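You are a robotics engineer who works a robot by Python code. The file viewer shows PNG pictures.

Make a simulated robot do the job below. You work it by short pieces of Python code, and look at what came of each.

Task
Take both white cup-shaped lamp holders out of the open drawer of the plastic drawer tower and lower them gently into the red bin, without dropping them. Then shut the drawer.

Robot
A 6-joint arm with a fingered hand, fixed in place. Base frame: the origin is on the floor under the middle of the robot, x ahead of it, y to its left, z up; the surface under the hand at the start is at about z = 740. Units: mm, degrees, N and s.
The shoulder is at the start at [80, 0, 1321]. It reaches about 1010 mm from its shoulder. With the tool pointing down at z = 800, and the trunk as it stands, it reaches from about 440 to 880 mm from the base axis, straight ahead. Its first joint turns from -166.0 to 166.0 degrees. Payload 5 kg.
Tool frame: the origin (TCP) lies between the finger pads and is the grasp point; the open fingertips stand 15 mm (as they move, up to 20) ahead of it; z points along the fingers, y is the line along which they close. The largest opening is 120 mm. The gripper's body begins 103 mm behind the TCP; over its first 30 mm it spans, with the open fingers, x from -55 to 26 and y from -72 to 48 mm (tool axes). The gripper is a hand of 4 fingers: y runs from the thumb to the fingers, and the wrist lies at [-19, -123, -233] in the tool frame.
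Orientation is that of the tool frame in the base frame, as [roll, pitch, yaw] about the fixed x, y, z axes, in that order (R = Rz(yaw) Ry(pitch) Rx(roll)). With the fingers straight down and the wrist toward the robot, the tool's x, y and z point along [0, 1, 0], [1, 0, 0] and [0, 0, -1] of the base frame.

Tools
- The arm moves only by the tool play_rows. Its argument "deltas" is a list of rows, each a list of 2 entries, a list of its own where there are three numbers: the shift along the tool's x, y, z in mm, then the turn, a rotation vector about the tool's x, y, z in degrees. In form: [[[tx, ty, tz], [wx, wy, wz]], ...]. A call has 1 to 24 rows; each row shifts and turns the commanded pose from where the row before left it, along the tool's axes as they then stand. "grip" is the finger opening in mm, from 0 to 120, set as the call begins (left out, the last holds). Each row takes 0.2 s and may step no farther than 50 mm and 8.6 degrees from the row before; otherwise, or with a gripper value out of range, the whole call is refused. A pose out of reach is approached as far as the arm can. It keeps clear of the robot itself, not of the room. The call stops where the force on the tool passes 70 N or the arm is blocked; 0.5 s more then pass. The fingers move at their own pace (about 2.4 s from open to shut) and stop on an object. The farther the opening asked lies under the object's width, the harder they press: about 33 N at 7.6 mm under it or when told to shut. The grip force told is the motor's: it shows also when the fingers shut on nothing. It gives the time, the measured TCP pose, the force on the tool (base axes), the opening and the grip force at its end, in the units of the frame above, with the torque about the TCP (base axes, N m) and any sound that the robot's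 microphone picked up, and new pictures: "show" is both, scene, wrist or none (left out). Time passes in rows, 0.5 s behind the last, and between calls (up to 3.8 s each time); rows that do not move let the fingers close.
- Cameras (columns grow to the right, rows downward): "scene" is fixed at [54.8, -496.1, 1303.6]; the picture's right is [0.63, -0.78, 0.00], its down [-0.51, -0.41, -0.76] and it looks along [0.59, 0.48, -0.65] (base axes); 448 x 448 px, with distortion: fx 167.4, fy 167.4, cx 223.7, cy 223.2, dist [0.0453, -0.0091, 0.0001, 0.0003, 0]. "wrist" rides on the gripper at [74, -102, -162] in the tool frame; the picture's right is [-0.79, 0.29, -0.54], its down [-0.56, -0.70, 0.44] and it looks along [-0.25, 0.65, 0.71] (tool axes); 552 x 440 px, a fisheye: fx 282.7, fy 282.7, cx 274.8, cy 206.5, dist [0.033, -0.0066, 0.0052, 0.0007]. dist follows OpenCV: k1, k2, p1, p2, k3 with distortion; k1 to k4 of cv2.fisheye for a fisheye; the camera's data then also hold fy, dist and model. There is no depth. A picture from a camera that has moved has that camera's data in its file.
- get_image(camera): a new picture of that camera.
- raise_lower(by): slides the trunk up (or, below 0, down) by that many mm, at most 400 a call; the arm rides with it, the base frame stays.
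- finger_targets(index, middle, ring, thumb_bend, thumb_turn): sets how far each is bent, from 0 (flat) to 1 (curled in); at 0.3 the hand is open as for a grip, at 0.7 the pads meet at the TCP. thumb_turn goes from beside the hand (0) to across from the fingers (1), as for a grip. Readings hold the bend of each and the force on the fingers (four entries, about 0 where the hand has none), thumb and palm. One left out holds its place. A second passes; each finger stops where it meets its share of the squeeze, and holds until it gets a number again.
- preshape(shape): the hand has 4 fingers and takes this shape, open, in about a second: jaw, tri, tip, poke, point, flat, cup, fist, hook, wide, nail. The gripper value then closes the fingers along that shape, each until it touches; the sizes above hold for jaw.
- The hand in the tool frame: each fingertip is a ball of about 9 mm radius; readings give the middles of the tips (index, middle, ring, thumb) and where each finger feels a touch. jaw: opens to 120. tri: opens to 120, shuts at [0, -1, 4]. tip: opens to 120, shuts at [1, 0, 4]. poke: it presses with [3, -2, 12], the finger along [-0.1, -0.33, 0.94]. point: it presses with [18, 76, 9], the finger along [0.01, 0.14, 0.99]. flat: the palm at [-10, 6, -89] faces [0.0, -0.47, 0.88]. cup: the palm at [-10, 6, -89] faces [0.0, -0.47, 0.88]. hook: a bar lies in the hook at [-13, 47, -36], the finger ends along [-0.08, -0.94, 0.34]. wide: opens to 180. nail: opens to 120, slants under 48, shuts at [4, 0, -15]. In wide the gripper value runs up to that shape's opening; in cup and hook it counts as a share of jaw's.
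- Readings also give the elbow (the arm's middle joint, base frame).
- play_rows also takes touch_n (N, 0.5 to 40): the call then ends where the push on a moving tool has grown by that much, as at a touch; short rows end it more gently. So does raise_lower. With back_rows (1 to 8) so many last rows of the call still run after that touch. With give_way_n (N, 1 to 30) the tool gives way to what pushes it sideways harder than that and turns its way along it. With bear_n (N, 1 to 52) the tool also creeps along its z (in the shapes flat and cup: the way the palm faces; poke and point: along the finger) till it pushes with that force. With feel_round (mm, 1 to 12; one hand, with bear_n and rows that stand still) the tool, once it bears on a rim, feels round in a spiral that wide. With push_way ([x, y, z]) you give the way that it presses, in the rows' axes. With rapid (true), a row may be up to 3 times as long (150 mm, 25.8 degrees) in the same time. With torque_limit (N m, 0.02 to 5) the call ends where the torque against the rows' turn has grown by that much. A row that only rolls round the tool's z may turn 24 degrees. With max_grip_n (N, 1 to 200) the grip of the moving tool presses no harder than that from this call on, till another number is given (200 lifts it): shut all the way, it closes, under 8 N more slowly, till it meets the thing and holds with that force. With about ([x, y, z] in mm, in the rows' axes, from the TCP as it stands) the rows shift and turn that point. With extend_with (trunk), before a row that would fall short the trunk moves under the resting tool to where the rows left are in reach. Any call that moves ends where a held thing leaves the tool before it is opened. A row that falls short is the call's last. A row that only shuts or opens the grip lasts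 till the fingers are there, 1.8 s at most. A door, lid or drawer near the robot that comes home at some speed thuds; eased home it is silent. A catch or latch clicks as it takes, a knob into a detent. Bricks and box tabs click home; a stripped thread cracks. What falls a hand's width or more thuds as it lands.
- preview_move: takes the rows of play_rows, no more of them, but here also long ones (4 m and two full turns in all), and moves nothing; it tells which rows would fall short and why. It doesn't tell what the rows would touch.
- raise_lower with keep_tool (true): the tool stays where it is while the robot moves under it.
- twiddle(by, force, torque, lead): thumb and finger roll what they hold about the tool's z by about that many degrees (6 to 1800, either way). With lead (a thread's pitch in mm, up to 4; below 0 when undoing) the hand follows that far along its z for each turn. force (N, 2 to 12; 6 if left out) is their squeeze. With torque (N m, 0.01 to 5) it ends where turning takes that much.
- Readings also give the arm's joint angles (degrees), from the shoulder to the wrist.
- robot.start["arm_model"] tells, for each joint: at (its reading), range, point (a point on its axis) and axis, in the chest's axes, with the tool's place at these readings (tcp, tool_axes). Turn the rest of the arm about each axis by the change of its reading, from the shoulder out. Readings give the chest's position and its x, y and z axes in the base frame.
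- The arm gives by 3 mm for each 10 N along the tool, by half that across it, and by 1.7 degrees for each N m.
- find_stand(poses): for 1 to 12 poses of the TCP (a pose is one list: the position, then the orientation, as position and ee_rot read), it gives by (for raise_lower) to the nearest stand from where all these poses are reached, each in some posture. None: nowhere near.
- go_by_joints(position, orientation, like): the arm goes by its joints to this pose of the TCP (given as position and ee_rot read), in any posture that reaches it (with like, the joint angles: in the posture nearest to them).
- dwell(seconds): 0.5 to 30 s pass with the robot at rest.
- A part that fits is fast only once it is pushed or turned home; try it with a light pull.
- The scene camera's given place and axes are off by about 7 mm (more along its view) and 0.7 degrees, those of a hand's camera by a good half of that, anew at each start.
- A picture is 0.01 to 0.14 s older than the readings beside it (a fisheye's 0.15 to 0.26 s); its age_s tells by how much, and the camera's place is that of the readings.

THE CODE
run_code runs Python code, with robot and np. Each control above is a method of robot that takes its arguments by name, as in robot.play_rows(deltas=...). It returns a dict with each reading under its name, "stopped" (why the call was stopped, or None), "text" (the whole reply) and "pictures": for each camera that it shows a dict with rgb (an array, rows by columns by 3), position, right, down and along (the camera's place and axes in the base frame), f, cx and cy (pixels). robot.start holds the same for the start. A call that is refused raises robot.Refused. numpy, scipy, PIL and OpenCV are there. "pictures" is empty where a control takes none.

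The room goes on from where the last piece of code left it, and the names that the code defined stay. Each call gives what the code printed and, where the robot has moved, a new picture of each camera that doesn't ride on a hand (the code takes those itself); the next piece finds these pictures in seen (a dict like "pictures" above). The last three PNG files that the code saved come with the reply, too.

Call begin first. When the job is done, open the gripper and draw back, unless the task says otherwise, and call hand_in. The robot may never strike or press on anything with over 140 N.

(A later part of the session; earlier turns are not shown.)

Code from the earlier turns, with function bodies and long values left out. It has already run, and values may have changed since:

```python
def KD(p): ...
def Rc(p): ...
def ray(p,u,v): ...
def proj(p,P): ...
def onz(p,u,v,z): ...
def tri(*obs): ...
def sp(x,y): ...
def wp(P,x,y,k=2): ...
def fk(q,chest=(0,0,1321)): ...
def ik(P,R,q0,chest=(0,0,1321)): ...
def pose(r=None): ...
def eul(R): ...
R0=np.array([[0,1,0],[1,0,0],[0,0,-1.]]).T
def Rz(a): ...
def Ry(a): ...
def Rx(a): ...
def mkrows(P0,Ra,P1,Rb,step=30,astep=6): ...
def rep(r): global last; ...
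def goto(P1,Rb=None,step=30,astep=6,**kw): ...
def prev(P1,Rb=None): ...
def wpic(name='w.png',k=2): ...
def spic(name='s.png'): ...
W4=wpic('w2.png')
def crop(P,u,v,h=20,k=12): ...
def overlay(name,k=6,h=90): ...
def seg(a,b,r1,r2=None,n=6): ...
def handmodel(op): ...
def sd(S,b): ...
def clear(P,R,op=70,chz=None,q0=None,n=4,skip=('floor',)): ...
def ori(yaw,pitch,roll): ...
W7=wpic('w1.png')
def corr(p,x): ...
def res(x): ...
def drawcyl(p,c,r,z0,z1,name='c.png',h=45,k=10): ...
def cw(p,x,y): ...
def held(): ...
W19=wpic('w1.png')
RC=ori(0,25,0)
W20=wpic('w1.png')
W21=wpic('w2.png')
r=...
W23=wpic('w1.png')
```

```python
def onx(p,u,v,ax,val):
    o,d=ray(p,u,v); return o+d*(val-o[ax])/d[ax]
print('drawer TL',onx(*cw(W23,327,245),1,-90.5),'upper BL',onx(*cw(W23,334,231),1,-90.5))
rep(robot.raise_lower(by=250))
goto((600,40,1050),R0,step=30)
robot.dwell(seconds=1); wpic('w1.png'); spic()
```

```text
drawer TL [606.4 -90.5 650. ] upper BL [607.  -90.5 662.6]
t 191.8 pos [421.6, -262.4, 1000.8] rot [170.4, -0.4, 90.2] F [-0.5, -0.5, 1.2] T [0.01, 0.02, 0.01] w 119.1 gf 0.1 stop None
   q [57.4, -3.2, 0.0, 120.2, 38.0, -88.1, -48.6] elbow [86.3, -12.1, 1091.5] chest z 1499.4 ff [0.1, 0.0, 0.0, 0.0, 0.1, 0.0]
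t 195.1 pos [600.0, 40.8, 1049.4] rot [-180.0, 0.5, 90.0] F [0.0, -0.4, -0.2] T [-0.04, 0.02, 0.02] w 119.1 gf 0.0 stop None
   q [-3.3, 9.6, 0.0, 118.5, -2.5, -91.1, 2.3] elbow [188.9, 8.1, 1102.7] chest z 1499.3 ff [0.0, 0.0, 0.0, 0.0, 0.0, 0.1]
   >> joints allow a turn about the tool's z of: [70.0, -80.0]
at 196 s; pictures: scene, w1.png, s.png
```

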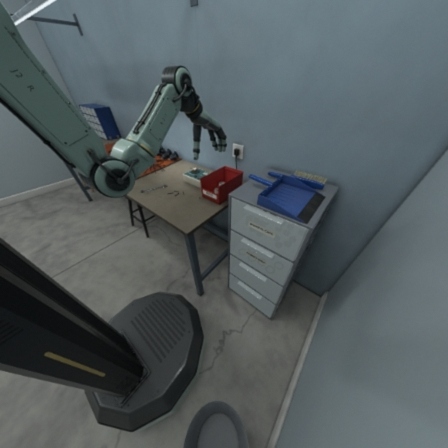

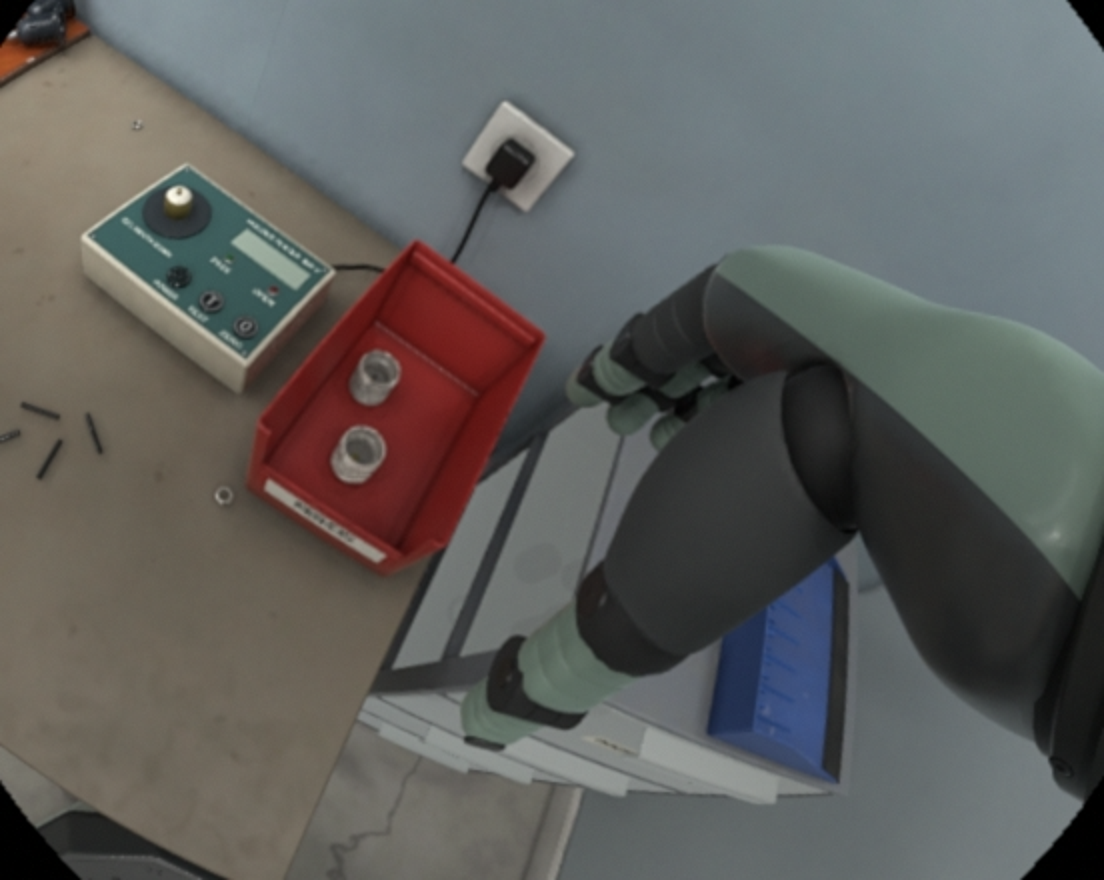

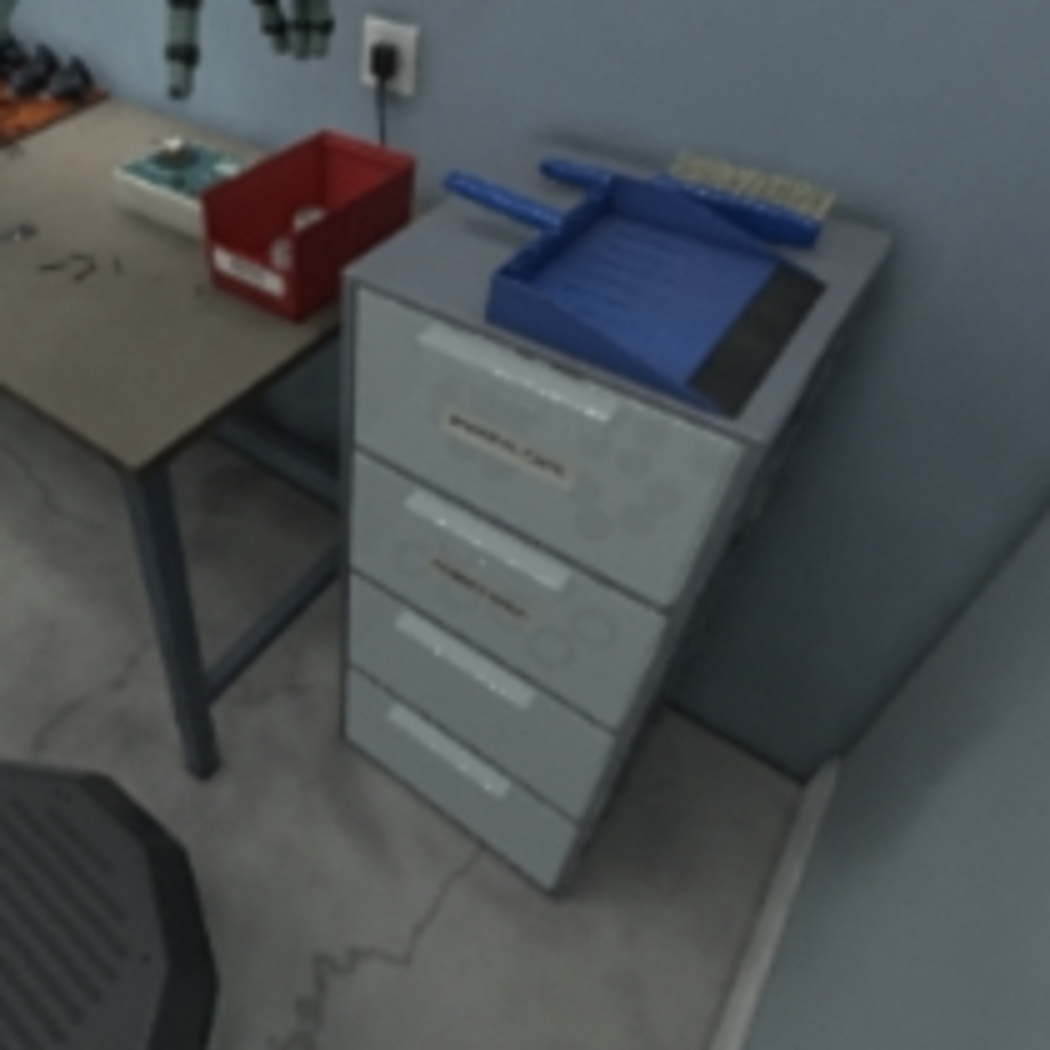

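Request:
hand_in()

```text
Handed in.
```

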